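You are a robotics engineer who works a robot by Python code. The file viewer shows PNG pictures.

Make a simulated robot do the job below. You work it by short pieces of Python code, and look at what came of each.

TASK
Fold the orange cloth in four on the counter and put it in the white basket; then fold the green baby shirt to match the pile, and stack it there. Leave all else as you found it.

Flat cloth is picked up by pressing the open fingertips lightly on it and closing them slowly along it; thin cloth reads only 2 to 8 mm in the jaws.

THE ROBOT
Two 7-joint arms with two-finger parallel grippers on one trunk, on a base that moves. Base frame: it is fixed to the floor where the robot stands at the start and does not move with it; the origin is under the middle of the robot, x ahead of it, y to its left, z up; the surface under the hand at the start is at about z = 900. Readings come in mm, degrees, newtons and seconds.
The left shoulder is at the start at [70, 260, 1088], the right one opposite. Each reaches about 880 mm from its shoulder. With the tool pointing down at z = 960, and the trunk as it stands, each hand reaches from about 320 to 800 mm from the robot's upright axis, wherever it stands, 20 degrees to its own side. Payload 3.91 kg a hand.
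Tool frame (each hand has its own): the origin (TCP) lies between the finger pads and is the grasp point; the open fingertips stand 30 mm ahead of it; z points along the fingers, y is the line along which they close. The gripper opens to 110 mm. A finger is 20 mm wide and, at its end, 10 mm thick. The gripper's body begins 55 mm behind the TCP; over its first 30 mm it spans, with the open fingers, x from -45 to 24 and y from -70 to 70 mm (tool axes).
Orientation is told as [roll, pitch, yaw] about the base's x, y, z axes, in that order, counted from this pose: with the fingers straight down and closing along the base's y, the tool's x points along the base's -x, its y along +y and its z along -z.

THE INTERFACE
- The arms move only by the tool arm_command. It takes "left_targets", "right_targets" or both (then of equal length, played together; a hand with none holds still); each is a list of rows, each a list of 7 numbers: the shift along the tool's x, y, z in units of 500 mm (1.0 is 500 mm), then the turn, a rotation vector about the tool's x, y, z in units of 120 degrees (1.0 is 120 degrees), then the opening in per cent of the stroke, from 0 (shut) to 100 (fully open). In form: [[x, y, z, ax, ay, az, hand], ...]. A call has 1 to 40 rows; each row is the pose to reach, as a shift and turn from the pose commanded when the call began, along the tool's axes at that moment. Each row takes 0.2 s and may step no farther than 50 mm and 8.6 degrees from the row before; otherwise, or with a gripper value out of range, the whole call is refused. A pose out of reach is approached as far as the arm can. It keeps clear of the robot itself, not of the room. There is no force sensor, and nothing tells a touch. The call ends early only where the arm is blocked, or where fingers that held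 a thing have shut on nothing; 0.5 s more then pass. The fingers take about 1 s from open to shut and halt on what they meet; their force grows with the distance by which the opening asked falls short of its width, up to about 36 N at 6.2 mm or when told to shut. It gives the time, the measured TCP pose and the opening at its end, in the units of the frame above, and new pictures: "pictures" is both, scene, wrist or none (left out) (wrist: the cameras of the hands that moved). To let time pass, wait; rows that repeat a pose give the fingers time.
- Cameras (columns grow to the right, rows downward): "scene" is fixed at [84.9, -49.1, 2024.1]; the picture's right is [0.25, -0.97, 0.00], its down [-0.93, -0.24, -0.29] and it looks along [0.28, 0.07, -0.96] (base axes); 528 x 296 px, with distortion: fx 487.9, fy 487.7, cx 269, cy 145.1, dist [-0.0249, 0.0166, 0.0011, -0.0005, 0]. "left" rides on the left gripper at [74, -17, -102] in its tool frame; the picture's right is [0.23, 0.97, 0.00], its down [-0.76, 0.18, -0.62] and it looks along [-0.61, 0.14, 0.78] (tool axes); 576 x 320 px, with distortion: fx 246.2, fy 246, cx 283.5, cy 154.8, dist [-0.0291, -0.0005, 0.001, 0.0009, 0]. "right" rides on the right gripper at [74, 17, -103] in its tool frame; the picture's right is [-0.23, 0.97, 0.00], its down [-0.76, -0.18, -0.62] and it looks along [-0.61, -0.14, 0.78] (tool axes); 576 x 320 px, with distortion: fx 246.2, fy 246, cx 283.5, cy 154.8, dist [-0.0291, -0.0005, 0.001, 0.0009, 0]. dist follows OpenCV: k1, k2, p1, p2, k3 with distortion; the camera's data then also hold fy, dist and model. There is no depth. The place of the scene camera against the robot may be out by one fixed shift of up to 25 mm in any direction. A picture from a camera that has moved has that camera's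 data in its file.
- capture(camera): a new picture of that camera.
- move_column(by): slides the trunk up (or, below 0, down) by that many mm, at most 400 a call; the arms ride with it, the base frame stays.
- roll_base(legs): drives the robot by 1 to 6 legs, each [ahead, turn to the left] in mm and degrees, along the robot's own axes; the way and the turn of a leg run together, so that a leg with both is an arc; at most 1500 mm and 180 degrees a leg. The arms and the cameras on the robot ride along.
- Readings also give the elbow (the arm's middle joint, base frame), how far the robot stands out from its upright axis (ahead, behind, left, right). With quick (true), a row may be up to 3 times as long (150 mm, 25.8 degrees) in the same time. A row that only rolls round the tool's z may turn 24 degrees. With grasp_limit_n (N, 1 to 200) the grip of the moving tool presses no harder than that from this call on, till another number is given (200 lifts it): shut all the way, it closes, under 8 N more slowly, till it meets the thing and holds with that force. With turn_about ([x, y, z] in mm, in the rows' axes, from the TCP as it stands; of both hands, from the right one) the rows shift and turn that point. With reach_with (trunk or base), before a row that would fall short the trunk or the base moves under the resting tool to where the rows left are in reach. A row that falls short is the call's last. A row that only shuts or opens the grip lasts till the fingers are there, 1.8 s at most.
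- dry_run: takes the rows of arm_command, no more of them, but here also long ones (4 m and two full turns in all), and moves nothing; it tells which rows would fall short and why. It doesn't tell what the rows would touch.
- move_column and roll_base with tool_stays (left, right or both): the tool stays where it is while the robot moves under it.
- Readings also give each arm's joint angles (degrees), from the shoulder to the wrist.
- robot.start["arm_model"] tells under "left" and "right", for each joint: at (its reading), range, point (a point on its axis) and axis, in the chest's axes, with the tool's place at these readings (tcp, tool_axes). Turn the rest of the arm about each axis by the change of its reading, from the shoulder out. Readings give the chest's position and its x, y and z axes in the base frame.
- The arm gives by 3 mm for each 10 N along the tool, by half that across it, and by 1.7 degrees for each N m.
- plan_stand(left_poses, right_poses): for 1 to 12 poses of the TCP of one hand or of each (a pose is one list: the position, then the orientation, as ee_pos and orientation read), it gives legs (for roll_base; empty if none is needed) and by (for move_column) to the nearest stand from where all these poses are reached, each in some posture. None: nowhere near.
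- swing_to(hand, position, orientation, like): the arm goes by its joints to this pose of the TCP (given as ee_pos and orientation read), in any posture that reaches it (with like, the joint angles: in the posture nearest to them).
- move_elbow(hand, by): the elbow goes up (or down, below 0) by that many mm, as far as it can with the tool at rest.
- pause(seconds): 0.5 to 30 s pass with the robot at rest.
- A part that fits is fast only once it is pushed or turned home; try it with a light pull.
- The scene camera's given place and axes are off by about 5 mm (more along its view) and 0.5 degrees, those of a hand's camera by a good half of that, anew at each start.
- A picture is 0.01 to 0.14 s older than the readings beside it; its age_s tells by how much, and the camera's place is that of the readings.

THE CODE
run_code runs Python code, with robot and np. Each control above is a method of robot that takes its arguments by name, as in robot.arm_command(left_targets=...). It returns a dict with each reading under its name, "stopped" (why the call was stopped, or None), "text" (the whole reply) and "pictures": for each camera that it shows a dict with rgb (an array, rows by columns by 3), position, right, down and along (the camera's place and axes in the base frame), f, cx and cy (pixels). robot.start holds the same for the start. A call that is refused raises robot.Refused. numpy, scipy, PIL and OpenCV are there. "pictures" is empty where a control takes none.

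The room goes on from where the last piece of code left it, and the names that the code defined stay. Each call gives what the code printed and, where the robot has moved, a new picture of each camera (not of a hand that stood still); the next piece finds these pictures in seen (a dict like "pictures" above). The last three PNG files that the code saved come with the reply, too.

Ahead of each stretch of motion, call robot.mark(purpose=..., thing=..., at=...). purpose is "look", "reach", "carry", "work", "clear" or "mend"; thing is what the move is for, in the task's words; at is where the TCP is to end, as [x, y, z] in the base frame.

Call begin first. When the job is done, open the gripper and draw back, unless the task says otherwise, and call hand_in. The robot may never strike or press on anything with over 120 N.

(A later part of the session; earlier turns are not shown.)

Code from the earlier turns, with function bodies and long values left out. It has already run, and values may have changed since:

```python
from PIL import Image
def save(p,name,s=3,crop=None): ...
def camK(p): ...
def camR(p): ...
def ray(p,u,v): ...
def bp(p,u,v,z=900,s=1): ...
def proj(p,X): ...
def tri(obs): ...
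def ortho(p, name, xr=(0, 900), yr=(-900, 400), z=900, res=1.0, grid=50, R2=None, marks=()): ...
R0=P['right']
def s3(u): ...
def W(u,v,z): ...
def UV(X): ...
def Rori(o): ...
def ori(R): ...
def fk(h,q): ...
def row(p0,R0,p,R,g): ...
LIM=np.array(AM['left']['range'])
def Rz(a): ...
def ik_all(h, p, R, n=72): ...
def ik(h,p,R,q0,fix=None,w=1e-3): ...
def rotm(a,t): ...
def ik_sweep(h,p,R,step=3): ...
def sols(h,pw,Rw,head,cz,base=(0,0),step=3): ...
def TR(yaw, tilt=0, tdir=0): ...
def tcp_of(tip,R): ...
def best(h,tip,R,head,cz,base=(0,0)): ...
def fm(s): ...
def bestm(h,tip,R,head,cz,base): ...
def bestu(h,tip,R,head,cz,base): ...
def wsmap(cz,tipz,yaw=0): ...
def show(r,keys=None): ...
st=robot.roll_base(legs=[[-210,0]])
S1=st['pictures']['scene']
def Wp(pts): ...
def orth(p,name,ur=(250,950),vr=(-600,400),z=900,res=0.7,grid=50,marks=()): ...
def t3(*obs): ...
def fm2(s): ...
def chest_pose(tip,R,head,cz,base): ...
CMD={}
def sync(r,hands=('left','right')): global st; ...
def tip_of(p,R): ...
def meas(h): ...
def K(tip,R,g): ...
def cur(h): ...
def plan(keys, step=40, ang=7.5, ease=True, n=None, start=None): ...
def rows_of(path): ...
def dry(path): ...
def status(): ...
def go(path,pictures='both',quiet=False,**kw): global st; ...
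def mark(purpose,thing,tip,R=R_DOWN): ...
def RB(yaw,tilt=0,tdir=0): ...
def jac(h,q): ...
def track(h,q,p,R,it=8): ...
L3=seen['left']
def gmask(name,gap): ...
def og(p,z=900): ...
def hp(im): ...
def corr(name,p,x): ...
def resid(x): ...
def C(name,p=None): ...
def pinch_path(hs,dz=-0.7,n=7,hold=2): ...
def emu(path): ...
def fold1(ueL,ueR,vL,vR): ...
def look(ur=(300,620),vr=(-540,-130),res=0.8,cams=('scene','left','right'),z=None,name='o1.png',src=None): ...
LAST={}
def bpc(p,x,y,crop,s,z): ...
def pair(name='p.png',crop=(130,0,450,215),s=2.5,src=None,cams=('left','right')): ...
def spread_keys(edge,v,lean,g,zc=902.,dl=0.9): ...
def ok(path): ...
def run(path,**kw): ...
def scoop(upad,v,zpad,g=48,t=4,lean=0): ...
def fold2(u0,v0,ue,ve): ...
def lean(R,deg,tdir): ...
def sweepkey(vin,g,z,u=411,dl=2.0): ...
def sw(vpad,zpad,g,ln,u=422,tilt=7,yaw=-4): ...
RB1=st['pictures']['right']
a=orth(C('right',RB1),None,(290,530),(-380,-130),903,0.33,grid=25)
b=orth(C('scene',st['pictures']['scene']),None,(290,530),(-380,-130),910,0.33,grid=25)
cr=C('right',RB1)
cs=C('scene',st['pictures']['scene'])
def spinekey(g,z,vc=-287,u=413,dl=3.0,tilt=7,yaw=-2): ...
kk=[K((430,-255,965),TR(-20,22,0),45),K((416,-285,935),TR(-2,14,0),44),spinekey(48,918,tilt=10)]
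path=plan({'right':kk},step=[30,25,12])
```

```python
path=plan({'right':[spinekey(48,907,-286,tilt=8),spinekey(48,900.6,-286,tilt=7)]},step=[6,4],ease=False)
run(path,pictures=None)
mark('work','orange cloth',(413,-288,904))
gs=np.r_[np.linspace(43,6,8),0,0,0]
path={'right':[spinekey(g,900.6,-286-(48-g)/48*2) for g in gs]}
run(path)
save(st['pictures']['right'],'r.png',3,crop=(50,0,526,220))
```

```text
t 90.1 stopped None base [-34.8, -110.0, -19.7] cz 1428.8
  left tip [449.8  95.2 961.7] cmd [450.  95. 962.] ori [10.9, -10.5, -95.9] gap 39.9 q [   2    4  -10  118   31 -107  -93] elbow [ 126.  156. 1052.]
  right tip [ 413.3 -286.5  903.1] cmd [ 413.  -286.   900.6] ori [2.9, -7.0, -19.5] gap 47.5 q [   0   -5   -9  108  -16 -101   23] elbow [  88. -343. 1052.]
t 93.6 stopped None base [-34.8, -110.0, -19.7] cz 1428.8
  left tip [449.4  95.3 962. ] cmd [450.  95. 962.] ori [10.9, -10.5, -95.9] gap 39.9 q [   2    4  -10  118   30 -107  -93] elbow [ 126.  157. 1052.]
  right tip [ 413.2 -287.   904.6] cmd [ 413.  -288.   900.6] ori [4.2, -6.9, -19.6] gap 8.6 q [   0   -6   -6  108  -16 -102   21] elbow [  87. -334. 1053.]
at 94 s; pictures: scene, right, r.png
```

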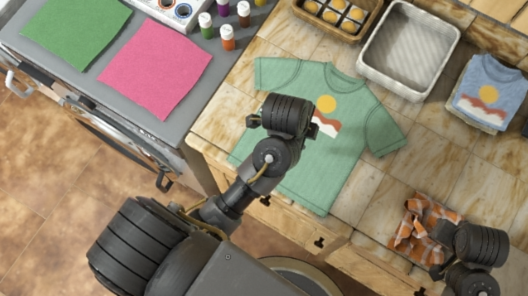

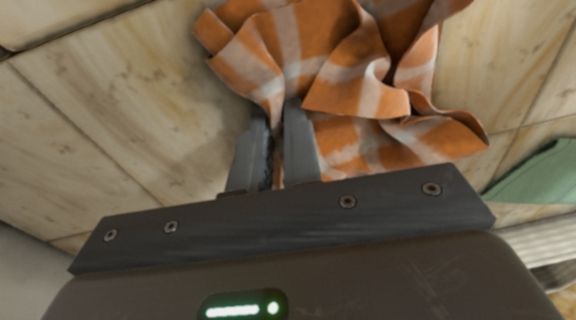

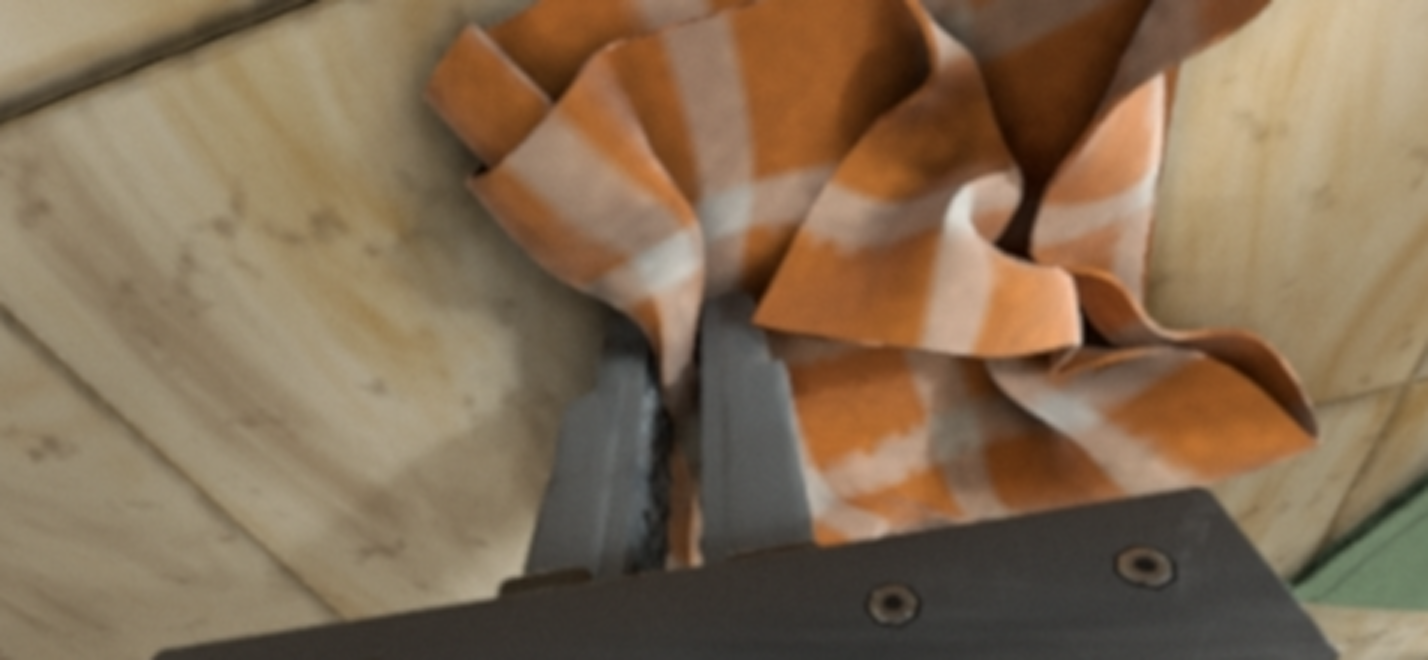

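```python
kk=[K((418,-280,935),TR(-4,17,0),0),K((450,-265,1000),TR(-25,32,0),0),K((540,-265,1060),TR(-62,33,0),0),K((620,-270,1075),TR(-90,24,0),0)]
path=plan({'right':kk},step=[18,28,30,25]);emu(path)
mark('mend','orange cloth',(620,-270,1075))
run(path)
save(st['pictures']['right'],'r.png',3,crop=(50,0,526,220));save(st['pictures']['scene'],'s.png',6,crop=(355,60,528,250))
```

```text
right elbow v min -456.0 z min 1050.0 wrist v min -298.0 u,z max 531.0 1276.0 err 0.0 margin 12.0 q end [  31.   -3.  -20.   95.    5. -103.  104.]
t 97.4 stopped None base [-34.8, -110.0, -19.7] cz 1428.8
  left tip [450.   95.1 961.8] cmd [450.  95. 962.] ori [10.9, -10.5, -95.9] gap 39.9 q [   2    4  -10  118   30 -107  -93] elbow [ 126.  157. 1052.]
  right tip [ 619.9 -270.1 1075.3] cmd [ 620. -270. 1075.] ori [24.1, -0.2, -107.0] gap 4.6 q [  31   -2  -21   96    6 -103  103] elbow [ 277. -363. 1121.]
at 97 s; pictures: scene, right, r.png, s.png
```

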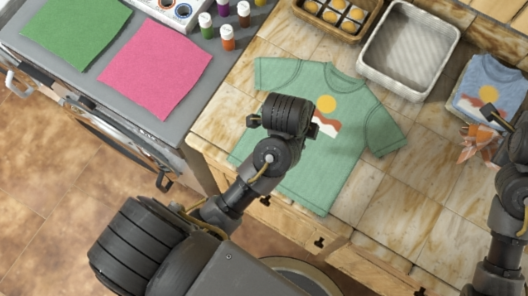

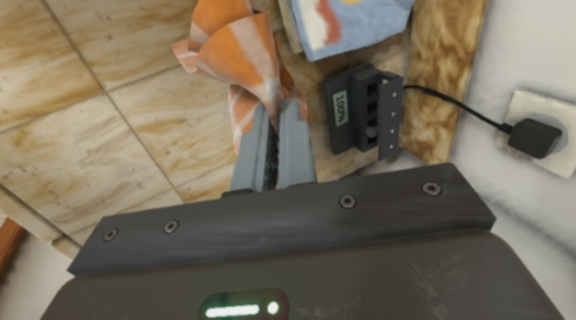

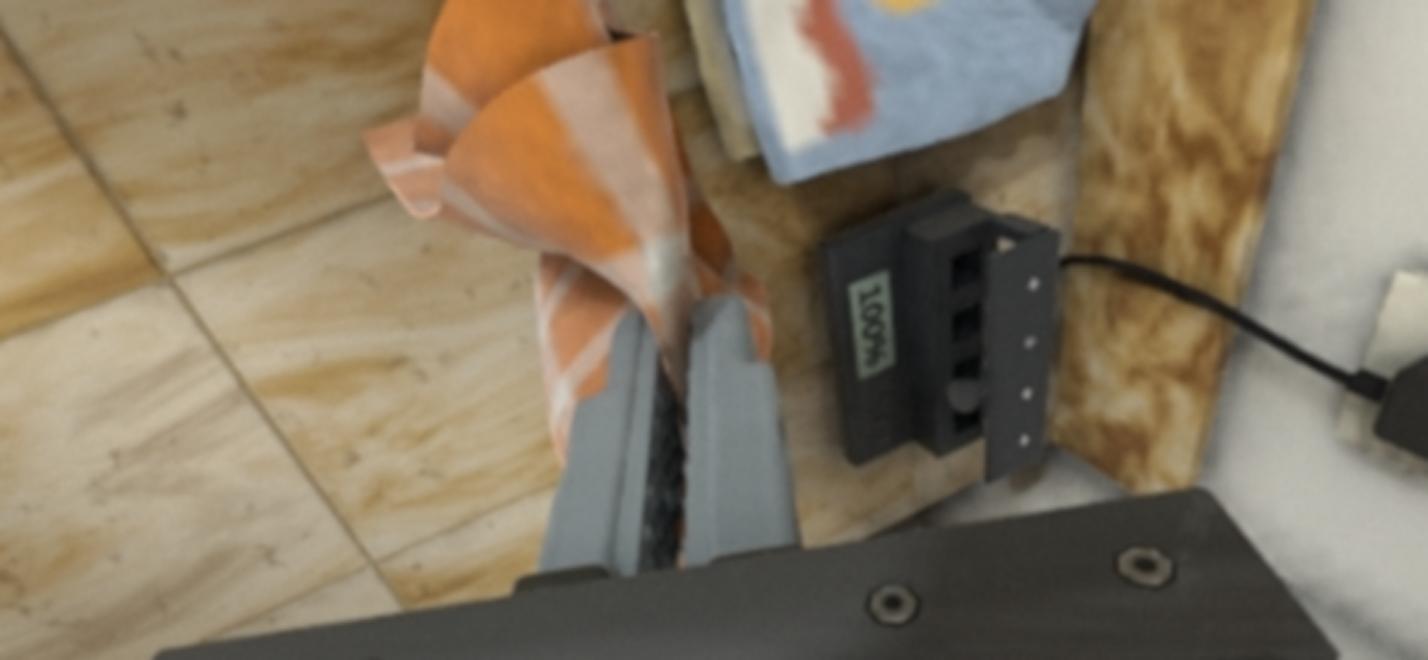

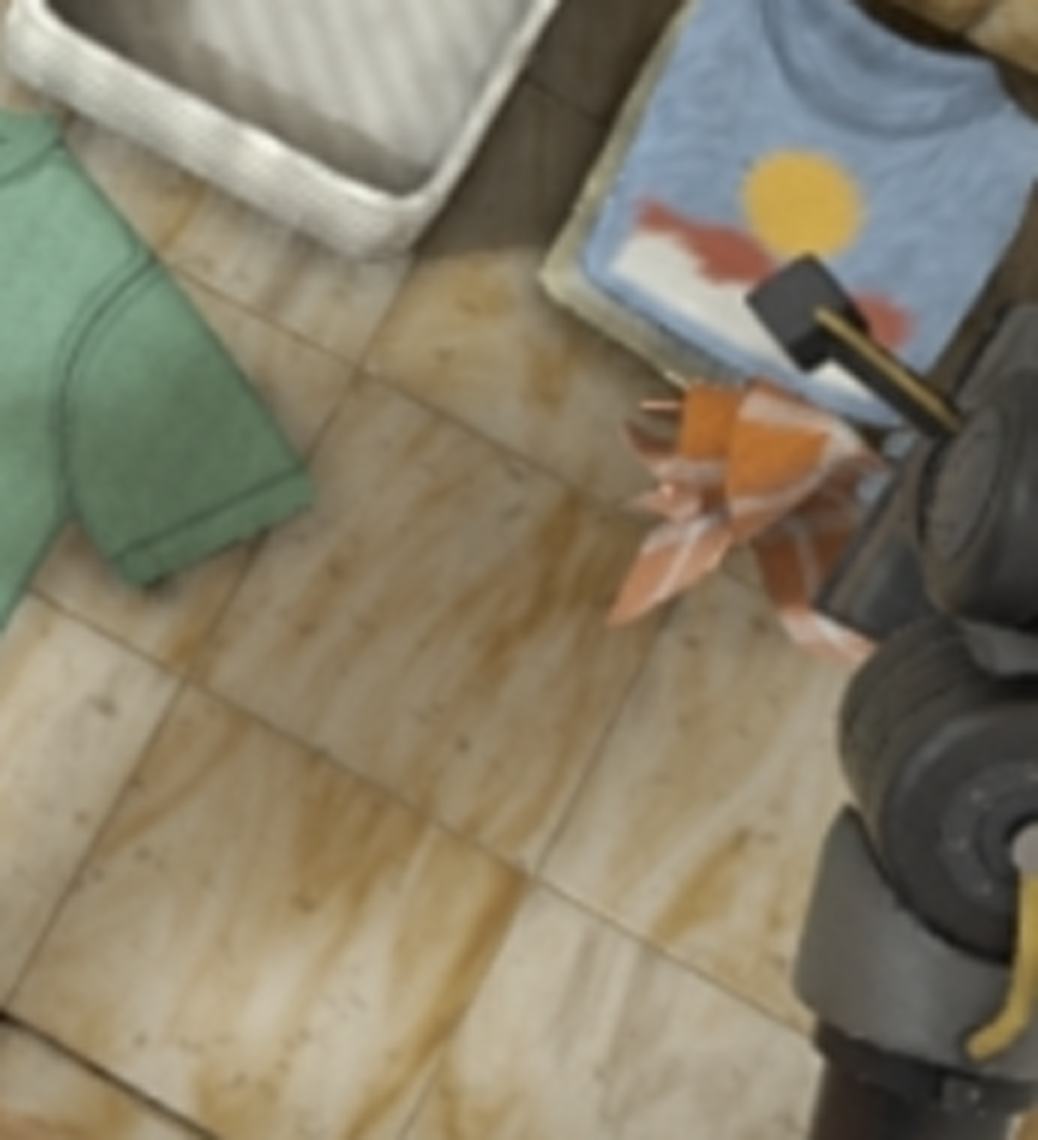

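```python
kk=[K((610,-272,1035),TR(-90,26,0),0),K((560,-275,995),TR(-90,30,0),0),K((490,-280,955),TR(-90,34,0),0),K((430,-283,928),TR(-90,36,0),0),K((405,-285,918),TR(-90,36,0),0)]
path=plan({'right':kk},step=20);emu(path)
mark('mend','orange cloth',(405,-285,918),TR(-90,36,0))
run(path)
save(st['pictures']['right'],'r.png',3,crop=(100,0,576,220));save(st['pictures']['scene'],'s.png',8,crop=(355,140,528,276))
```

```text
right elbow v min -572.0 z min 1071.0 wrist v min -285.0 u,z max 529.0 1267.0 err 0.0 margin 14.0 q end [  42.   33. -112.  117.   43.  -81.  154.]
!! time: 100.3
left_ee_pos: [452.9, -34.2, 991.0]
left_orientation: [10.9, -10.5, -95.9]
left_finger_gap: 39.9
left_joint angles: [2.0, 3.6, -10.1, 118.1, 30.5, -107.4, -92.9]
left_elbow: [166.0, 113.0, 1052.0]
right_ee_pos: [369.2, -403.7, 980.2]
right_orientation: [33.9, 0.2, -107.0]
right_finger_gap: 4.6
right_joint angles: [12.5, 20.1, -48.1, 112.6, 16.2, -82.2, 122.8]
right_elbow: [-1.0, -515.0, 1079.0]
right joints allow a turn about the tool's z of: [130.0, -360.0]
trunk travel left (down, up): [-939.0, 1.0]
robot x, y, heading: [-34.9, -110.0, -19.7]
stands out: [510.0, 280.0, 340.0, 440.
t 100.3 stopped stopped in row 12 (right hand): the arm was blocked; the commanded pose is now the measured one base [-34.9, -110.0, -19.7] cz 1428.8
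  left tip [449.7  95.5 962. ] cmd [450.  95. 962.] ori [10.9, -10.5, -95.9] gap 39.9 q [   2    4  -10  118   30 -107  -93] elbow [ 126.  157. 1052.]
  right tip [ 487.8 -278.   955.3] cmd [ 487.8 -278.   955.3] ori [33.9, 0.2, -107.0] gap 4.6 q [ 12  20 -48 113  16 -82 123] elbow [ 150. -493. 1079.]
at 100 s; pictures: scene, right, r.png, s.png
```

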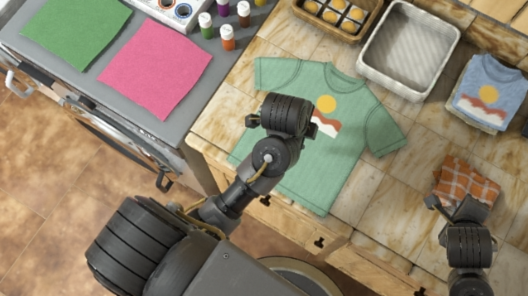

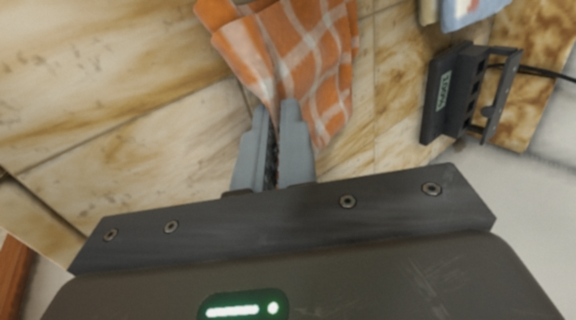

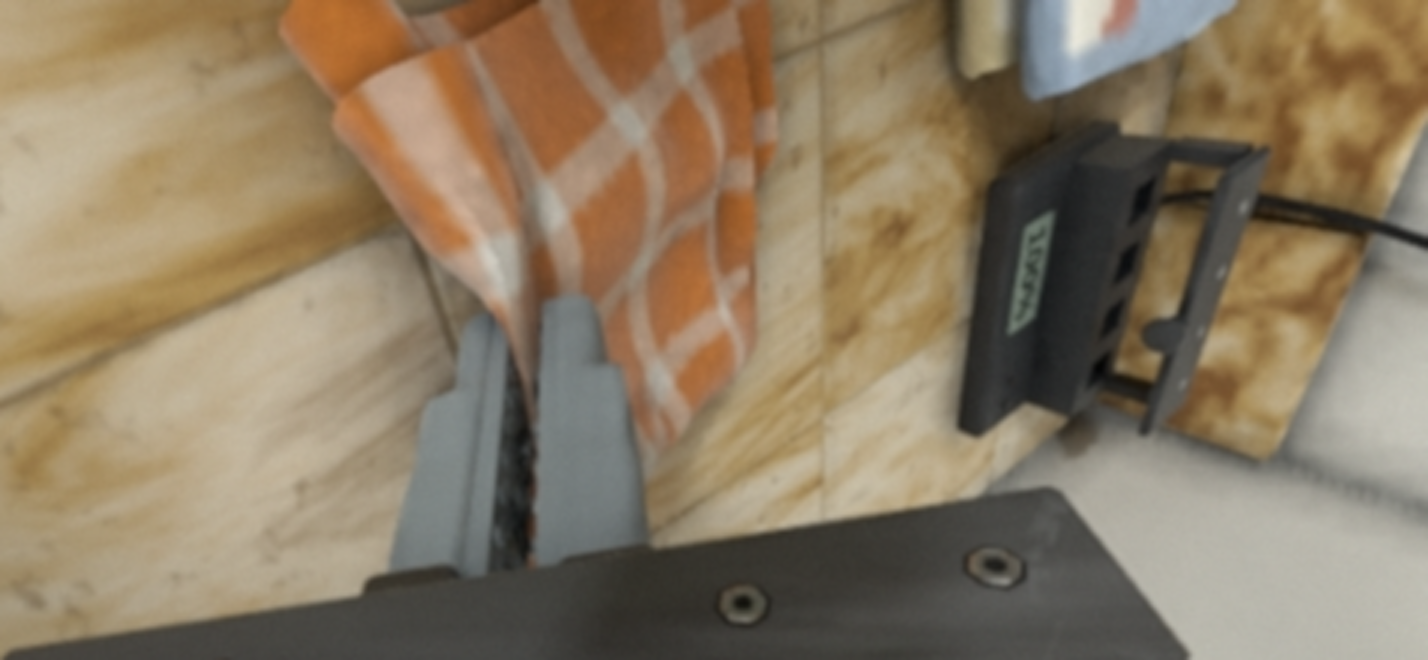

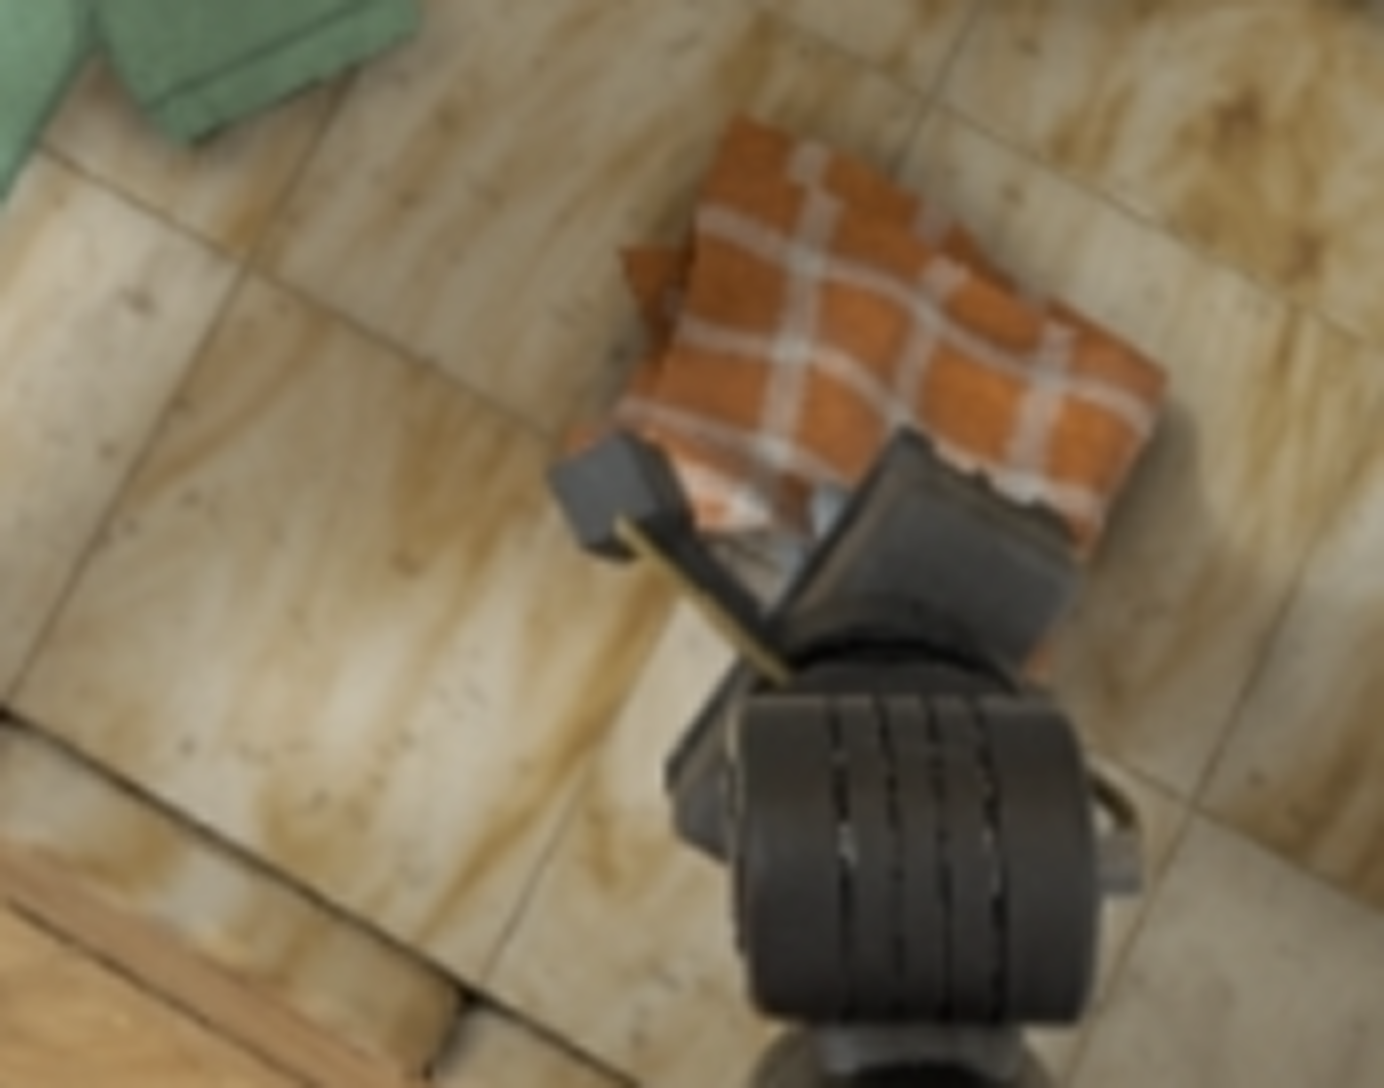

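```python
print(st['text'])
def emu(path,quiet=False):
    c=np.array(st['chest position']);Rb=np.array(st['chest axes']).T;good=True
    for h in path:
        q=np.array(st[h+'_joint angles']);rec=[];e0=UV(st[h+'_elbow'])
        for k in path[h]:
            p=Rb.T@(tcp_of(k[0],k[1])-c);q=track(h,q,p,Rb.T@k[1],it=12);t,Rq,pts,_=fk(h,q)
            e,w5,w6=[UV(Rb@pts[i]+c) for i in (3,4,5)]
            cab=min(min(np.hypot(max(0,uu-x[0]),max(0,zz-x[2])) for uu,zz in ((635,1368),(595,1405),(560,1450),(520,1496)))-r for x,r in ((e,75),(w5,60),(w6,60)))
            cnt=min(np.hypot(max(0,300-x[0]),max(0,x[2]-900))-r for x,r in ((e,75),(w5,60)))
            rec.append(np.r_[e,w6,np.linalg.norm(t-p),np.min(np.r_[q-LIM[:,0],LIM[:,1]-q]),cab,cnt,min(w5[1],w6[1]),q])
        w=np.array(rec)
        fine=w[:,1].min()>min(-445,e0[1]-1) and w[:,10].min()>-468 and w[:,8].min()>25 and w[:,9].min()>25
        good&=fine
        if not quiet or not fine: print(h,'OK' if fine else 'CLEARANCE!','elbow v min',w[:,1].min().round(),'end',w[-1,:3].round(),'wrist v min',w[:,10].min().round(),'cab',w[:,8].min().round(),'cnt',w[:,9].min().round(),'err',w[:,6].max().round(1),'margin',w[:,7].min().round(),'q end',w[-1,11:].round())
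    return good
def run(path,**kw):
    if not emu(path,True): raise RuntimeError('clearance')
    if not ok(path): raise RuntimeError('dry run failed')
    return go(path,**kw)
CMD['right'][2]=0
for td,vv in ((15,-282),(25,-282),(20,-295)):
    kk=[K((478,-280,948),TR(-90,33,td*.7),0),K((455,(vv-280)/2,930),TR(-90,32,td),0),K((435,vv,917),TR(-90,30,td),0)]
    path=plan({'right':kk},step=12,ang=3);print(td,vv);emu(path);dry(path)
```

```text
time: 100.3
left_ee_pos: [452.9, -34.2, 991.0]
left_orientation: [10.9, -10.5, -95.9]
left_finger_gap: 39.9
left_joint angles: [2.0, 3.6, -10.1, 118.1, 30.5, -107.4, -92.9]
left_elbow: [166.0, 113.0, 1052.0]
right_ee_pos: [369.2, -403.7, 980.2]
right_orientation: [33.9, 0.2, -107.0]
right_finger_gap: 4.6
right_joint angles: [12.5, 20.1, -48.1, 112.6, 16.2, -82.2, 122.8]
right_elbow: [-1.0, -515.0, 1079.0]
right joints allow a turn about the tool's z of: [130.0, -360.0]
trunk travel left (down, up): [-939.0, 1.0]
robot x, y, heading: [-34.9, -110.0, -19.7]
stands out: [510.0, 280.0, 340.0, 440.0]
chest position: [-35.2, -110.2, 1428.8]
chest axes: [[0.941, -0.3384, 0.0001], [0.3384, 0.941, -0.0004], [0.0, 0.0004, 1.0]]
stopped in row 12 (right hand): the arm was blocked; the commanded pose is now the measured one
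15 -282
right OK elbow v min -479.0 end [  30. -377. 1050.] wrist v min -328.0 cab 293.0 cnt 131.0 err 0.0 margin 23.0 q end [ -8.   1. -15. 115.  -2. -76. 104.]
dry 8 rows: every row is in reach
25 -282
right OK elbow v min -479.0 end [  37. -260. 1069.] wrist v min -330.0 cab 291.0 cnt 130.0 err 0.0 margin 2.0 q end [ -9. -19.   9. 114. -17. -79.  89.]
dry 10 rows: every row is in reach
20 -295
right OK elbow v min -479.0 end [  29. -292. 1060.] wrist v min -336.0 cab 292.0 cnt 131.0 err 0.0 margin 10.0 q end [-10. -13.   4. 115. -15. -78.  93.]
dry 9 rows: every row is in reach
at 101 s; pictures: scene
```

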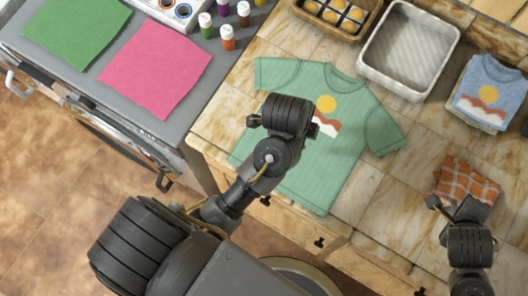

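```python
kk=[K((478,-280,948),TR(-90,32,11),0),K((455,-281,928),TR(-90,26,16),0),K((437,-282,912),TR(-90,16,20),0)]
path=plan({'right':kk},step=12,ang=4);emu(path)
p2=[K((430,-282,912),TR(-90,13,20),15),K((422,-282,912),TR(-90,10,20),30),K((414,-282,912),TR(-90,8,20),45),K((408,-282,912),TR(-90,7,20),56)]
path={'right':path['right']+p2};emu(path)
mark('mend','orange cloth',(408,-282,912),TR(-90,7,20))
run(path)
save(st['pictures']['right'],'r.png',3,crop=(100,0,576,220));save(st['pictures']['scene'],'s.png',8,crop=(355,140,528,276))
```

```text
right OK elbow v min -476.0 end [  82. -356. 1051.] wrist v min -322.0 cab 293.0 cnt 138.0 err 0.0 margin 20.0 q end [ -1.  -3. -13. 109.  -0. -93. 101.]
right OK elbow v min -476.0 end [  91. -365. 1051.] wrist v min -322.0 cab 285.0 cnt 138.0 err 0.0 margin 12.0 q end [   1.   -1.  -17.  109.   -0. -103.  104.]
t 103.8 stopped None base [-34.8, -110.0, -19.7] cz 1428.8
  left tip [450.   95.  961.8] cmd [450.  95. 962.] ori [10.9, -10.5, -95.9] gap 39.9 q [   2    4  -10  118   30 -107  -93] elbow [ 126.  157. 1052.]
  right tip [ 408.2 -282.7  911.2] cmd [ 408. -282.  912.] ori [6.6, 2.4, -106.9] gap 61.4 q [   1   -1  -18  109    1 -103  104] elbow [  91. -367. 1051.]
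at 104 s; pictures: scene, right, r.png, s.png
```

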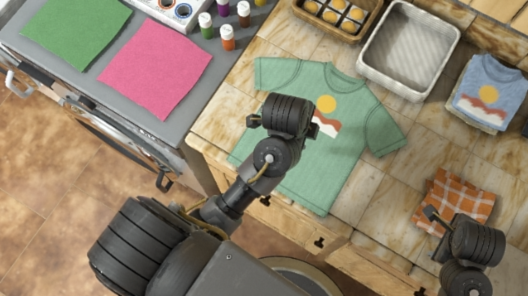

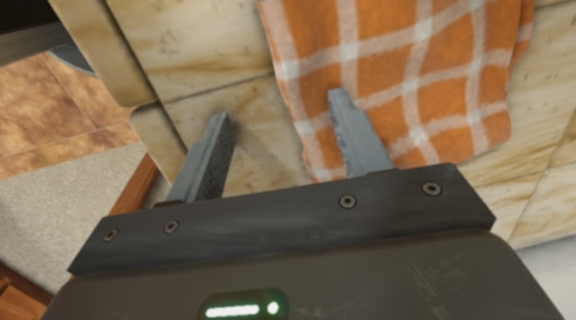

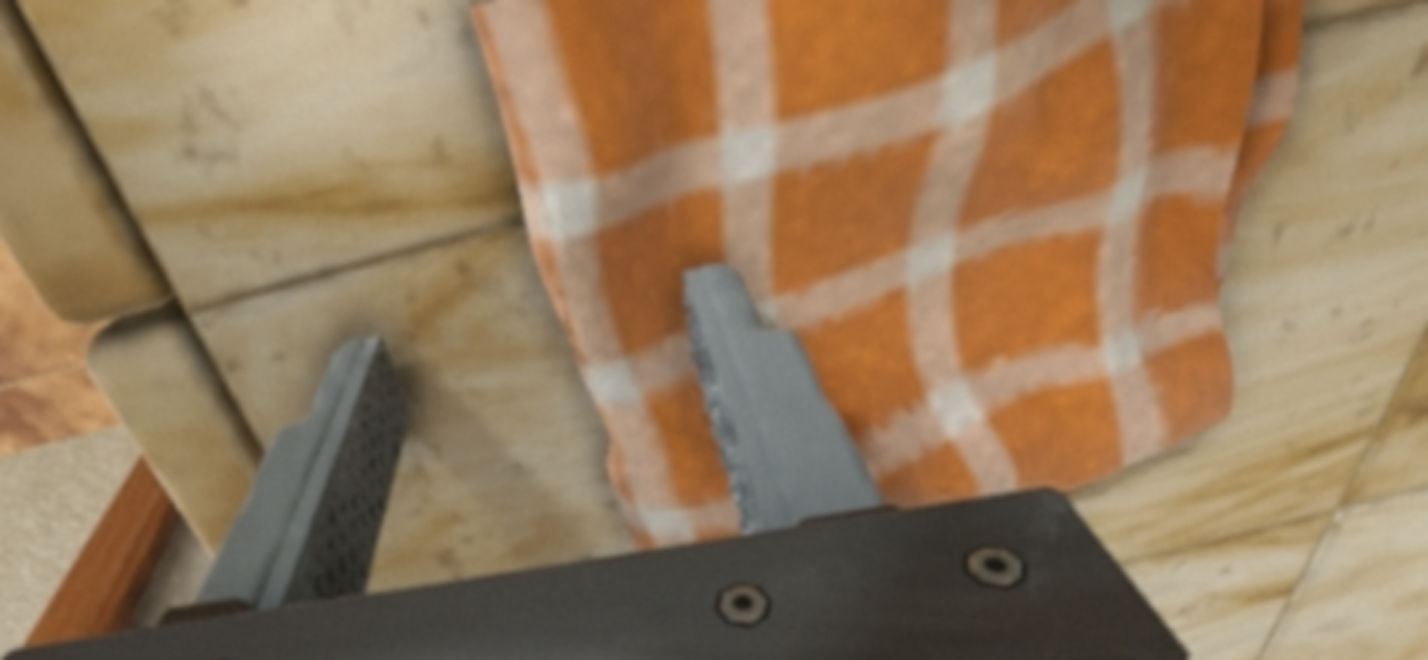

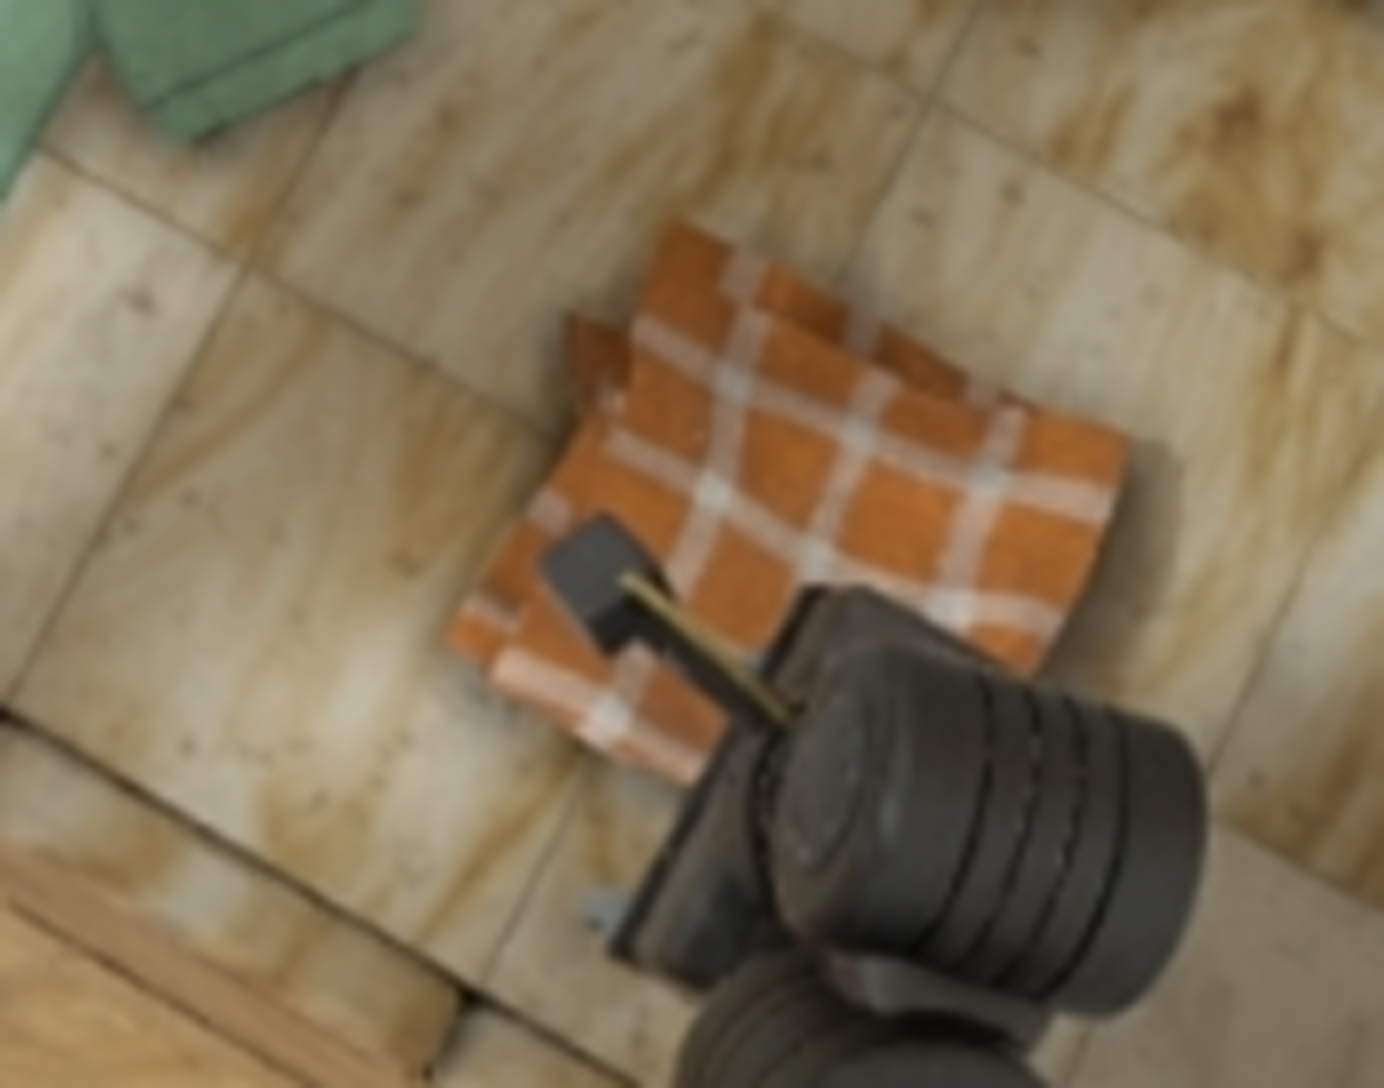

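```python
path=plan({'right':[K((420,-283,945),TR(-90,14,10),48)]},step=14)
mark('clear','orange cloth',(420,-283,945),TR(-90,14,10))
run(path)
look(ur=(370,620),vr=(-400,-160),res=0.33,cams=('scene','right'),z=906)
save(LAST['right'],'r.png',3,crop=(100,0,576,220))
```

```text
t 105.2 stopped None base [-34.8, -110.0, -19.7] cz 1428.7
  left tip [450.1  95.  961.8] cmd [450.  95. 962.] ori [10.9, -10.5, -95.9] gap 39.9 q [   2    4  -10  118   30 -107  -93] elbow [ 126.  157. 1052.]
  right tip [ 420.4 -283.2  944.2] cmd [ 420. -283.  945.] ori [13.6, 2.3, -106.6] gap 53.5 q [   1    2  -20  116    1 -102  107] elbow [  91. -382. 1051.]
at 105 s; pictures: scene, right, o1.png, r.png
```

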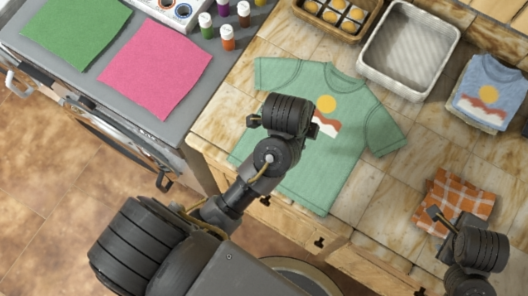

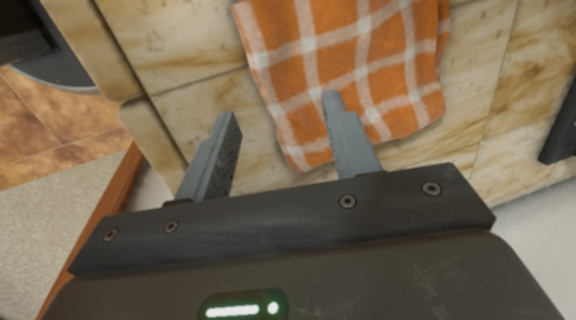

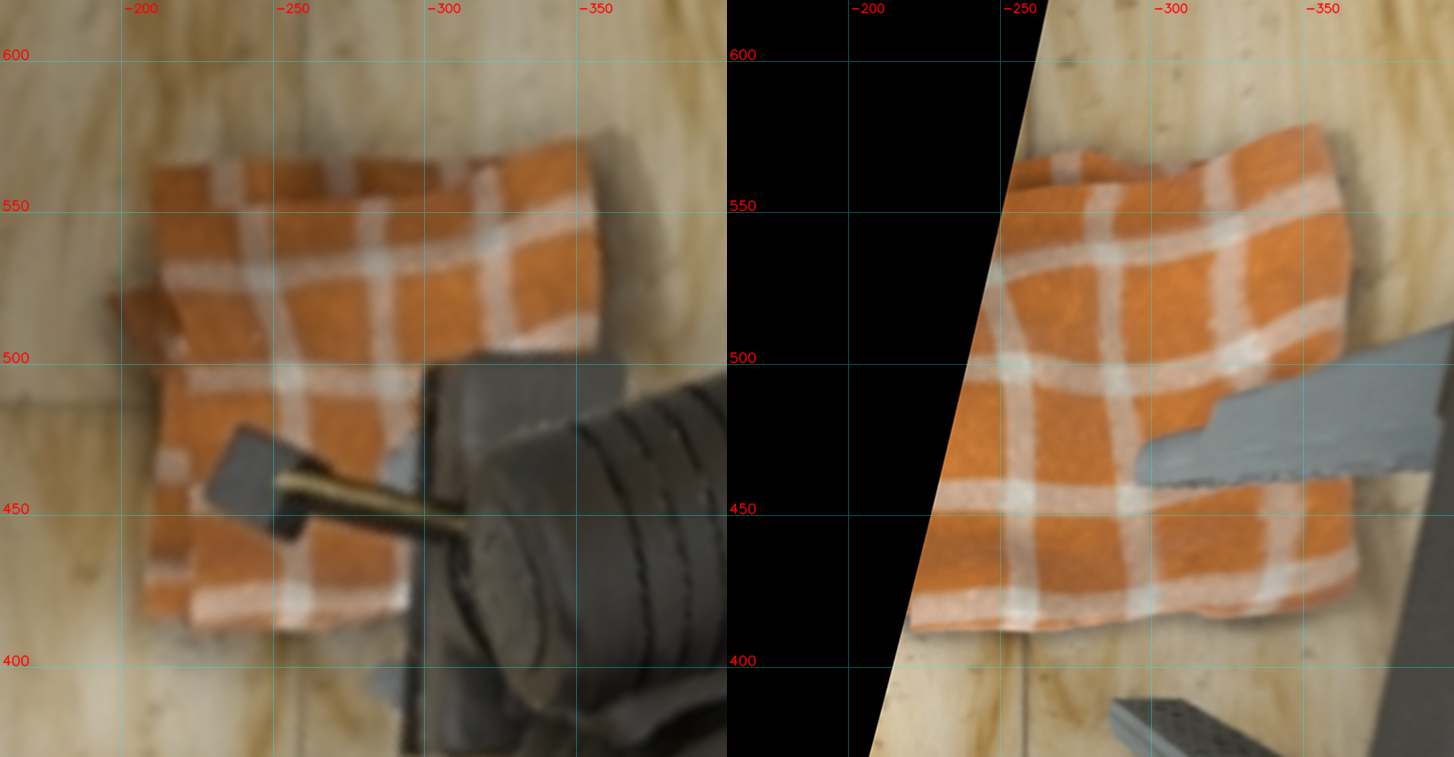

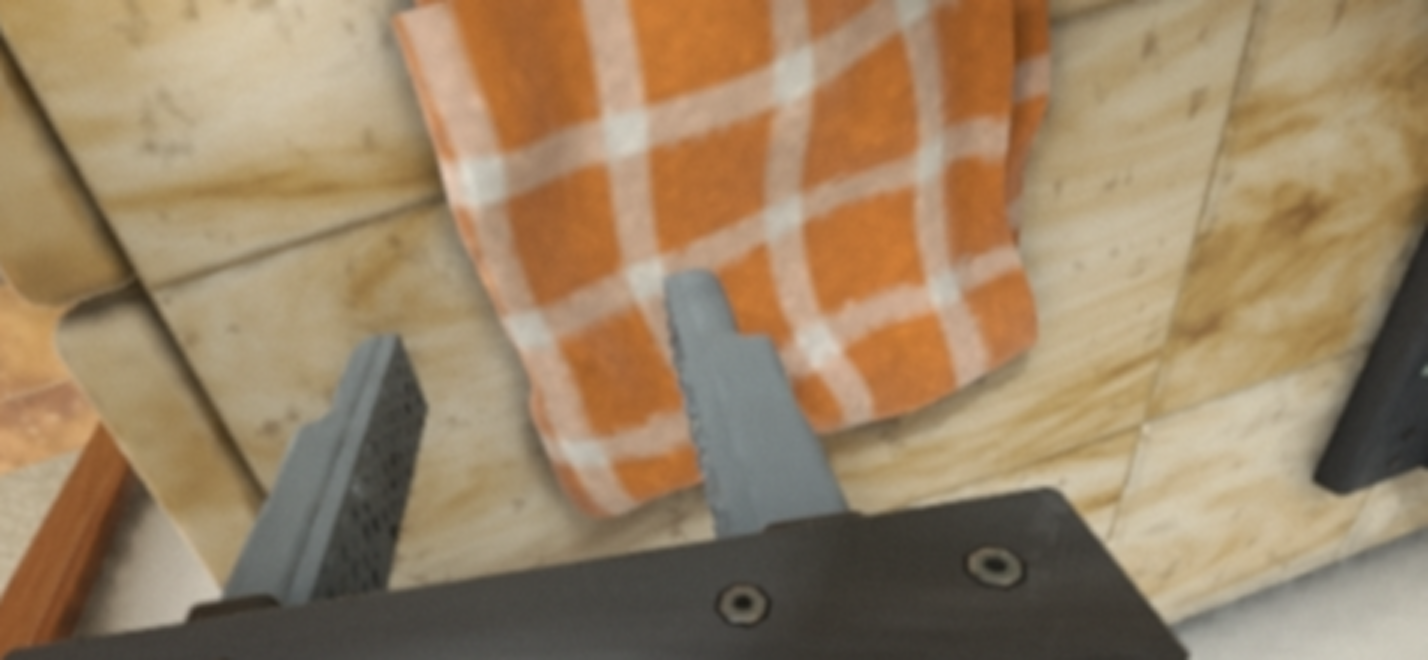

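```python
cs=C('scene',S1);cl=C('left',L3)
ims=[]
for z in (955,965):
    ims.append(np.vstack([orth(cs,None,(660,930),(-130,110),z,0.6,25),orth(cl,None,(660,930),(-130,110),z,0.6,25)]))
ims.append(np.vstack([orth(cs,None,(660,930),(-130,110),906,0.6,25),orth(cl,None,(660,930),(-130,110),906,0.6,25)]))
Image.fromarray(np.hstack(ims)).save('o1.png')
ims=[]
for z in (925,935,945):
    ims.append(np.vstack([orth(cs,None,(680,930),(-350,-130),z,0.55,25),orth(C('right',R0),None,(680,930),(-350,-130),z,0.55,25)]))
Image.fromarray(np.hstack(ims)).save('o2.png')
```

```text
at 105 s; pictures: o1.png, o2.png
```

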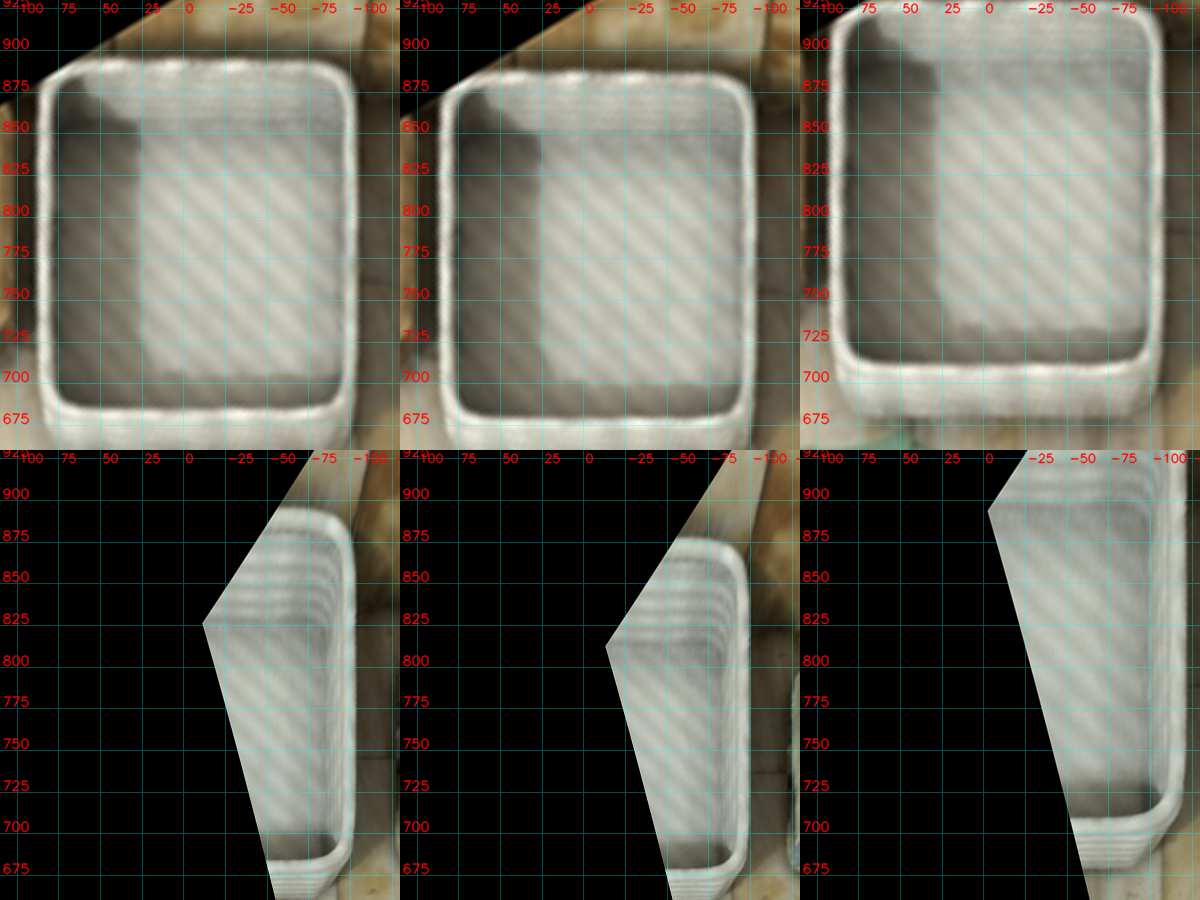

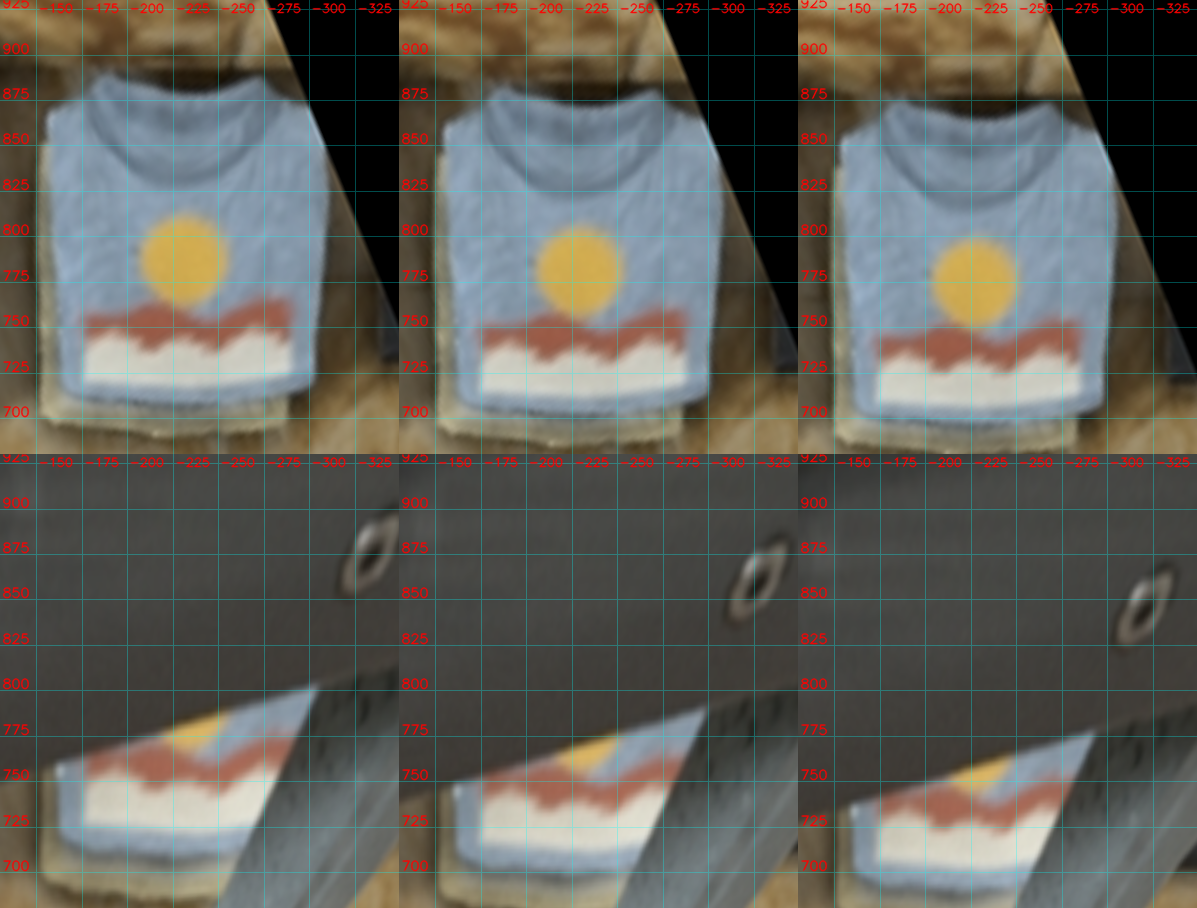

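```python
def sim(h,q0,ks,head,cz,base=None,step=25,label=''):
    base=np.array(st['chest position'][:2]) if base is None else base
    c=np.array([base[0],base[1],cz]);Rb=Rz(head);q=np.array(q0,float);rec=[]
    t,Rq,_,_=fk(h,q);k0=K(tip_of(Rb@t+c,Rb@Rq),Rb@Rq,0)
    for k in plan({h:ks},step=step,start={h:k0})[h]:
        p=Rb.T@(tcp_of(k[0],k[1])-c);q=track(h,q,p,Rb.T@k[1],it=12);t,Rq,pts,_=fk(h,q)
        e,w5,w6=[UV(Rb@pts[i]+c) for i in (3,4,5)]
        cab=min(min(np.hypot(max(0,uu-x[0]),max(0,zz-x[2])) for uu,zz in ((635,1368),(595,1405),(560,1450),(520,1496)))-r for x,r in ((e,75),(w5,60),(w6,60)))
        cnt=min(np.hypot(max(0,300-x[0]),max(0,x[2]-900))-r for x,r in ((e,75),(w5,60)))
        rec.append(np.r_[e[1],np.linalg.norm(t-p),cab,cnt,q])
    w=np.array(rec);Q=w[:,4:]
    print(label,h,f'head {head} cz {cz}: err {w[:,1].max():.1f} elbow v {w[:,0].min():.0f} cab {w[:,2].min():.0f} cnt {w[:,3].min():.0f} J2min {Q[:,1].min():.0f} J4min {Q[:,3].min():.0f} J5 {Q[:,4].min():.0f}..{Q[:,4].max():.0f} J6min {Q[:,5].min():.0f} J7 {Q[:,6].min():.0f}..{Q[:,6].max():.0f} end',q.round())
    return q
VB=-8
lay=[K((790,VB-5,1110),TR(-90,40,5),0),K((872,VB,1085),TR(-90,52,0),0),K((872,VB,1040),TR(-90,52,0),0),K((850,VB,1008),TR(-90,47,0),0),K((805,VB,968),TR(-90,36,0),0),K((765,VB,935),TR(-90,24,0),0),K((745,VB,916),TR(-90,14,0),0)]
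qh=[31,-2,-21,96,6,-103,103]
for head in (5,10,15,20):
    sim('right',qh,lay,head,1428.7)
```

```text
right head 5 cz 1428.7: err 0.0 elbow v -237 cab 23 cnt 148 J2min -7 J4min 17 J5 -0..17 J6min -102 J7 104..130 end [ 56.  -7. -14.  17.  -0. -62. 127.]
 right head 10 cz 1428.7: err 0.0 elbow v -238 cab 23 cnt 146 J2min -1 J4min 40 J5 1..19 J6min -103 J7 104..130 end [ 46.  -0. -11.  40.   1. -73. 125.]
 right head 15 cz 1428.7: err 0.0 elbow v -241 cab 24 cnt 145 J2min -1 J4min 51 J5 1..19 J6min -103 J7 104..130 end [ 40.   4.  -7.  51.   1. -79. 125.]
 right head 20 cz 1428.7: err 0.0 elbow v -242 cab 25 cnt 138 J2min -1 J4min 60 J5 0..19 J6min -105 J7 103..131 end [ 35.   8.  -2.  60.   0. -83. 125.]
at 105 s; pictures: none, as the robot has not moved
```

```python
def nearsweep(uin,g,z,v,dl=3.0,ln=2.0):
    ang=min(4.5,np.degrees(dl/(g+10)))
    return K((uin-g/2,v,z),lean(TR(-90,ln,90),ang,0),g/1.1)
path=plan({'right':[nearsweep(453,50,915,-283),nearsweep(453,50,900.3,-283)]},step=[12,5]);emu(path)
mark('reach','orange cloth',(428,-283,903))
run(path,pictures=None)
gs=np.r_[np.linspace(45,6,8),0,0,0]
run({'right':[nearsweep(453,g,900.3,-283) for g in gs]})
save(st['pictures']['right'],'r.png',3,crop=(100,0,576,220))
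```

```text
right OK elbow v min -378.0 end [ 120. -358. 1055.] wrist v min -312.0 cab 260.0 cnt 136.0 err 0.0 margin 8.0 q end [   5.   -2.  -16.  102.    2. -104.  102.]
t 106.8 stopped None base [-34.8, -110.0, -19.7] cz 1428.9
  left tip [449.5  95.1 962.1] cmd [450.  95. 962.] ori [10.9, -10.5, -95.9] gap 39.9 q [   2    4  -10  118   30 -107  -93] elbow [ 126.  157. 1052.]
  right tip [ 428.6 -283.6  902.4] cmd [ 428.  -283.   900.3] ori [3.2, 1.9, -107.0] gap 50.2 q [   5   -2  -16  102    2 -104  102] elbow [ 120. -360. 1055.]
t 109.3 stopped None base [-34.8, -110.0, -19.7] cz 1428.8
  left tip [449.2  95.2 962.1] cmd [450.  95. 962.] ori [10.9, -10.5, -95.9] gap 39.9 q [   2    4  -10  118   30 -107  -93] elbow [ 126.  157. 1052.]
  right tip [ 453.1 -282.5  903.4] cmd [ 453.  -283.   900.3] ori [4.7, 2.1, -106.9] gap 8.6 q [   8   -3  -16   99    2 -102  101] elbow [ 138. -356. 1059.]
at 109 s; pictures: scene, right, r.png
```

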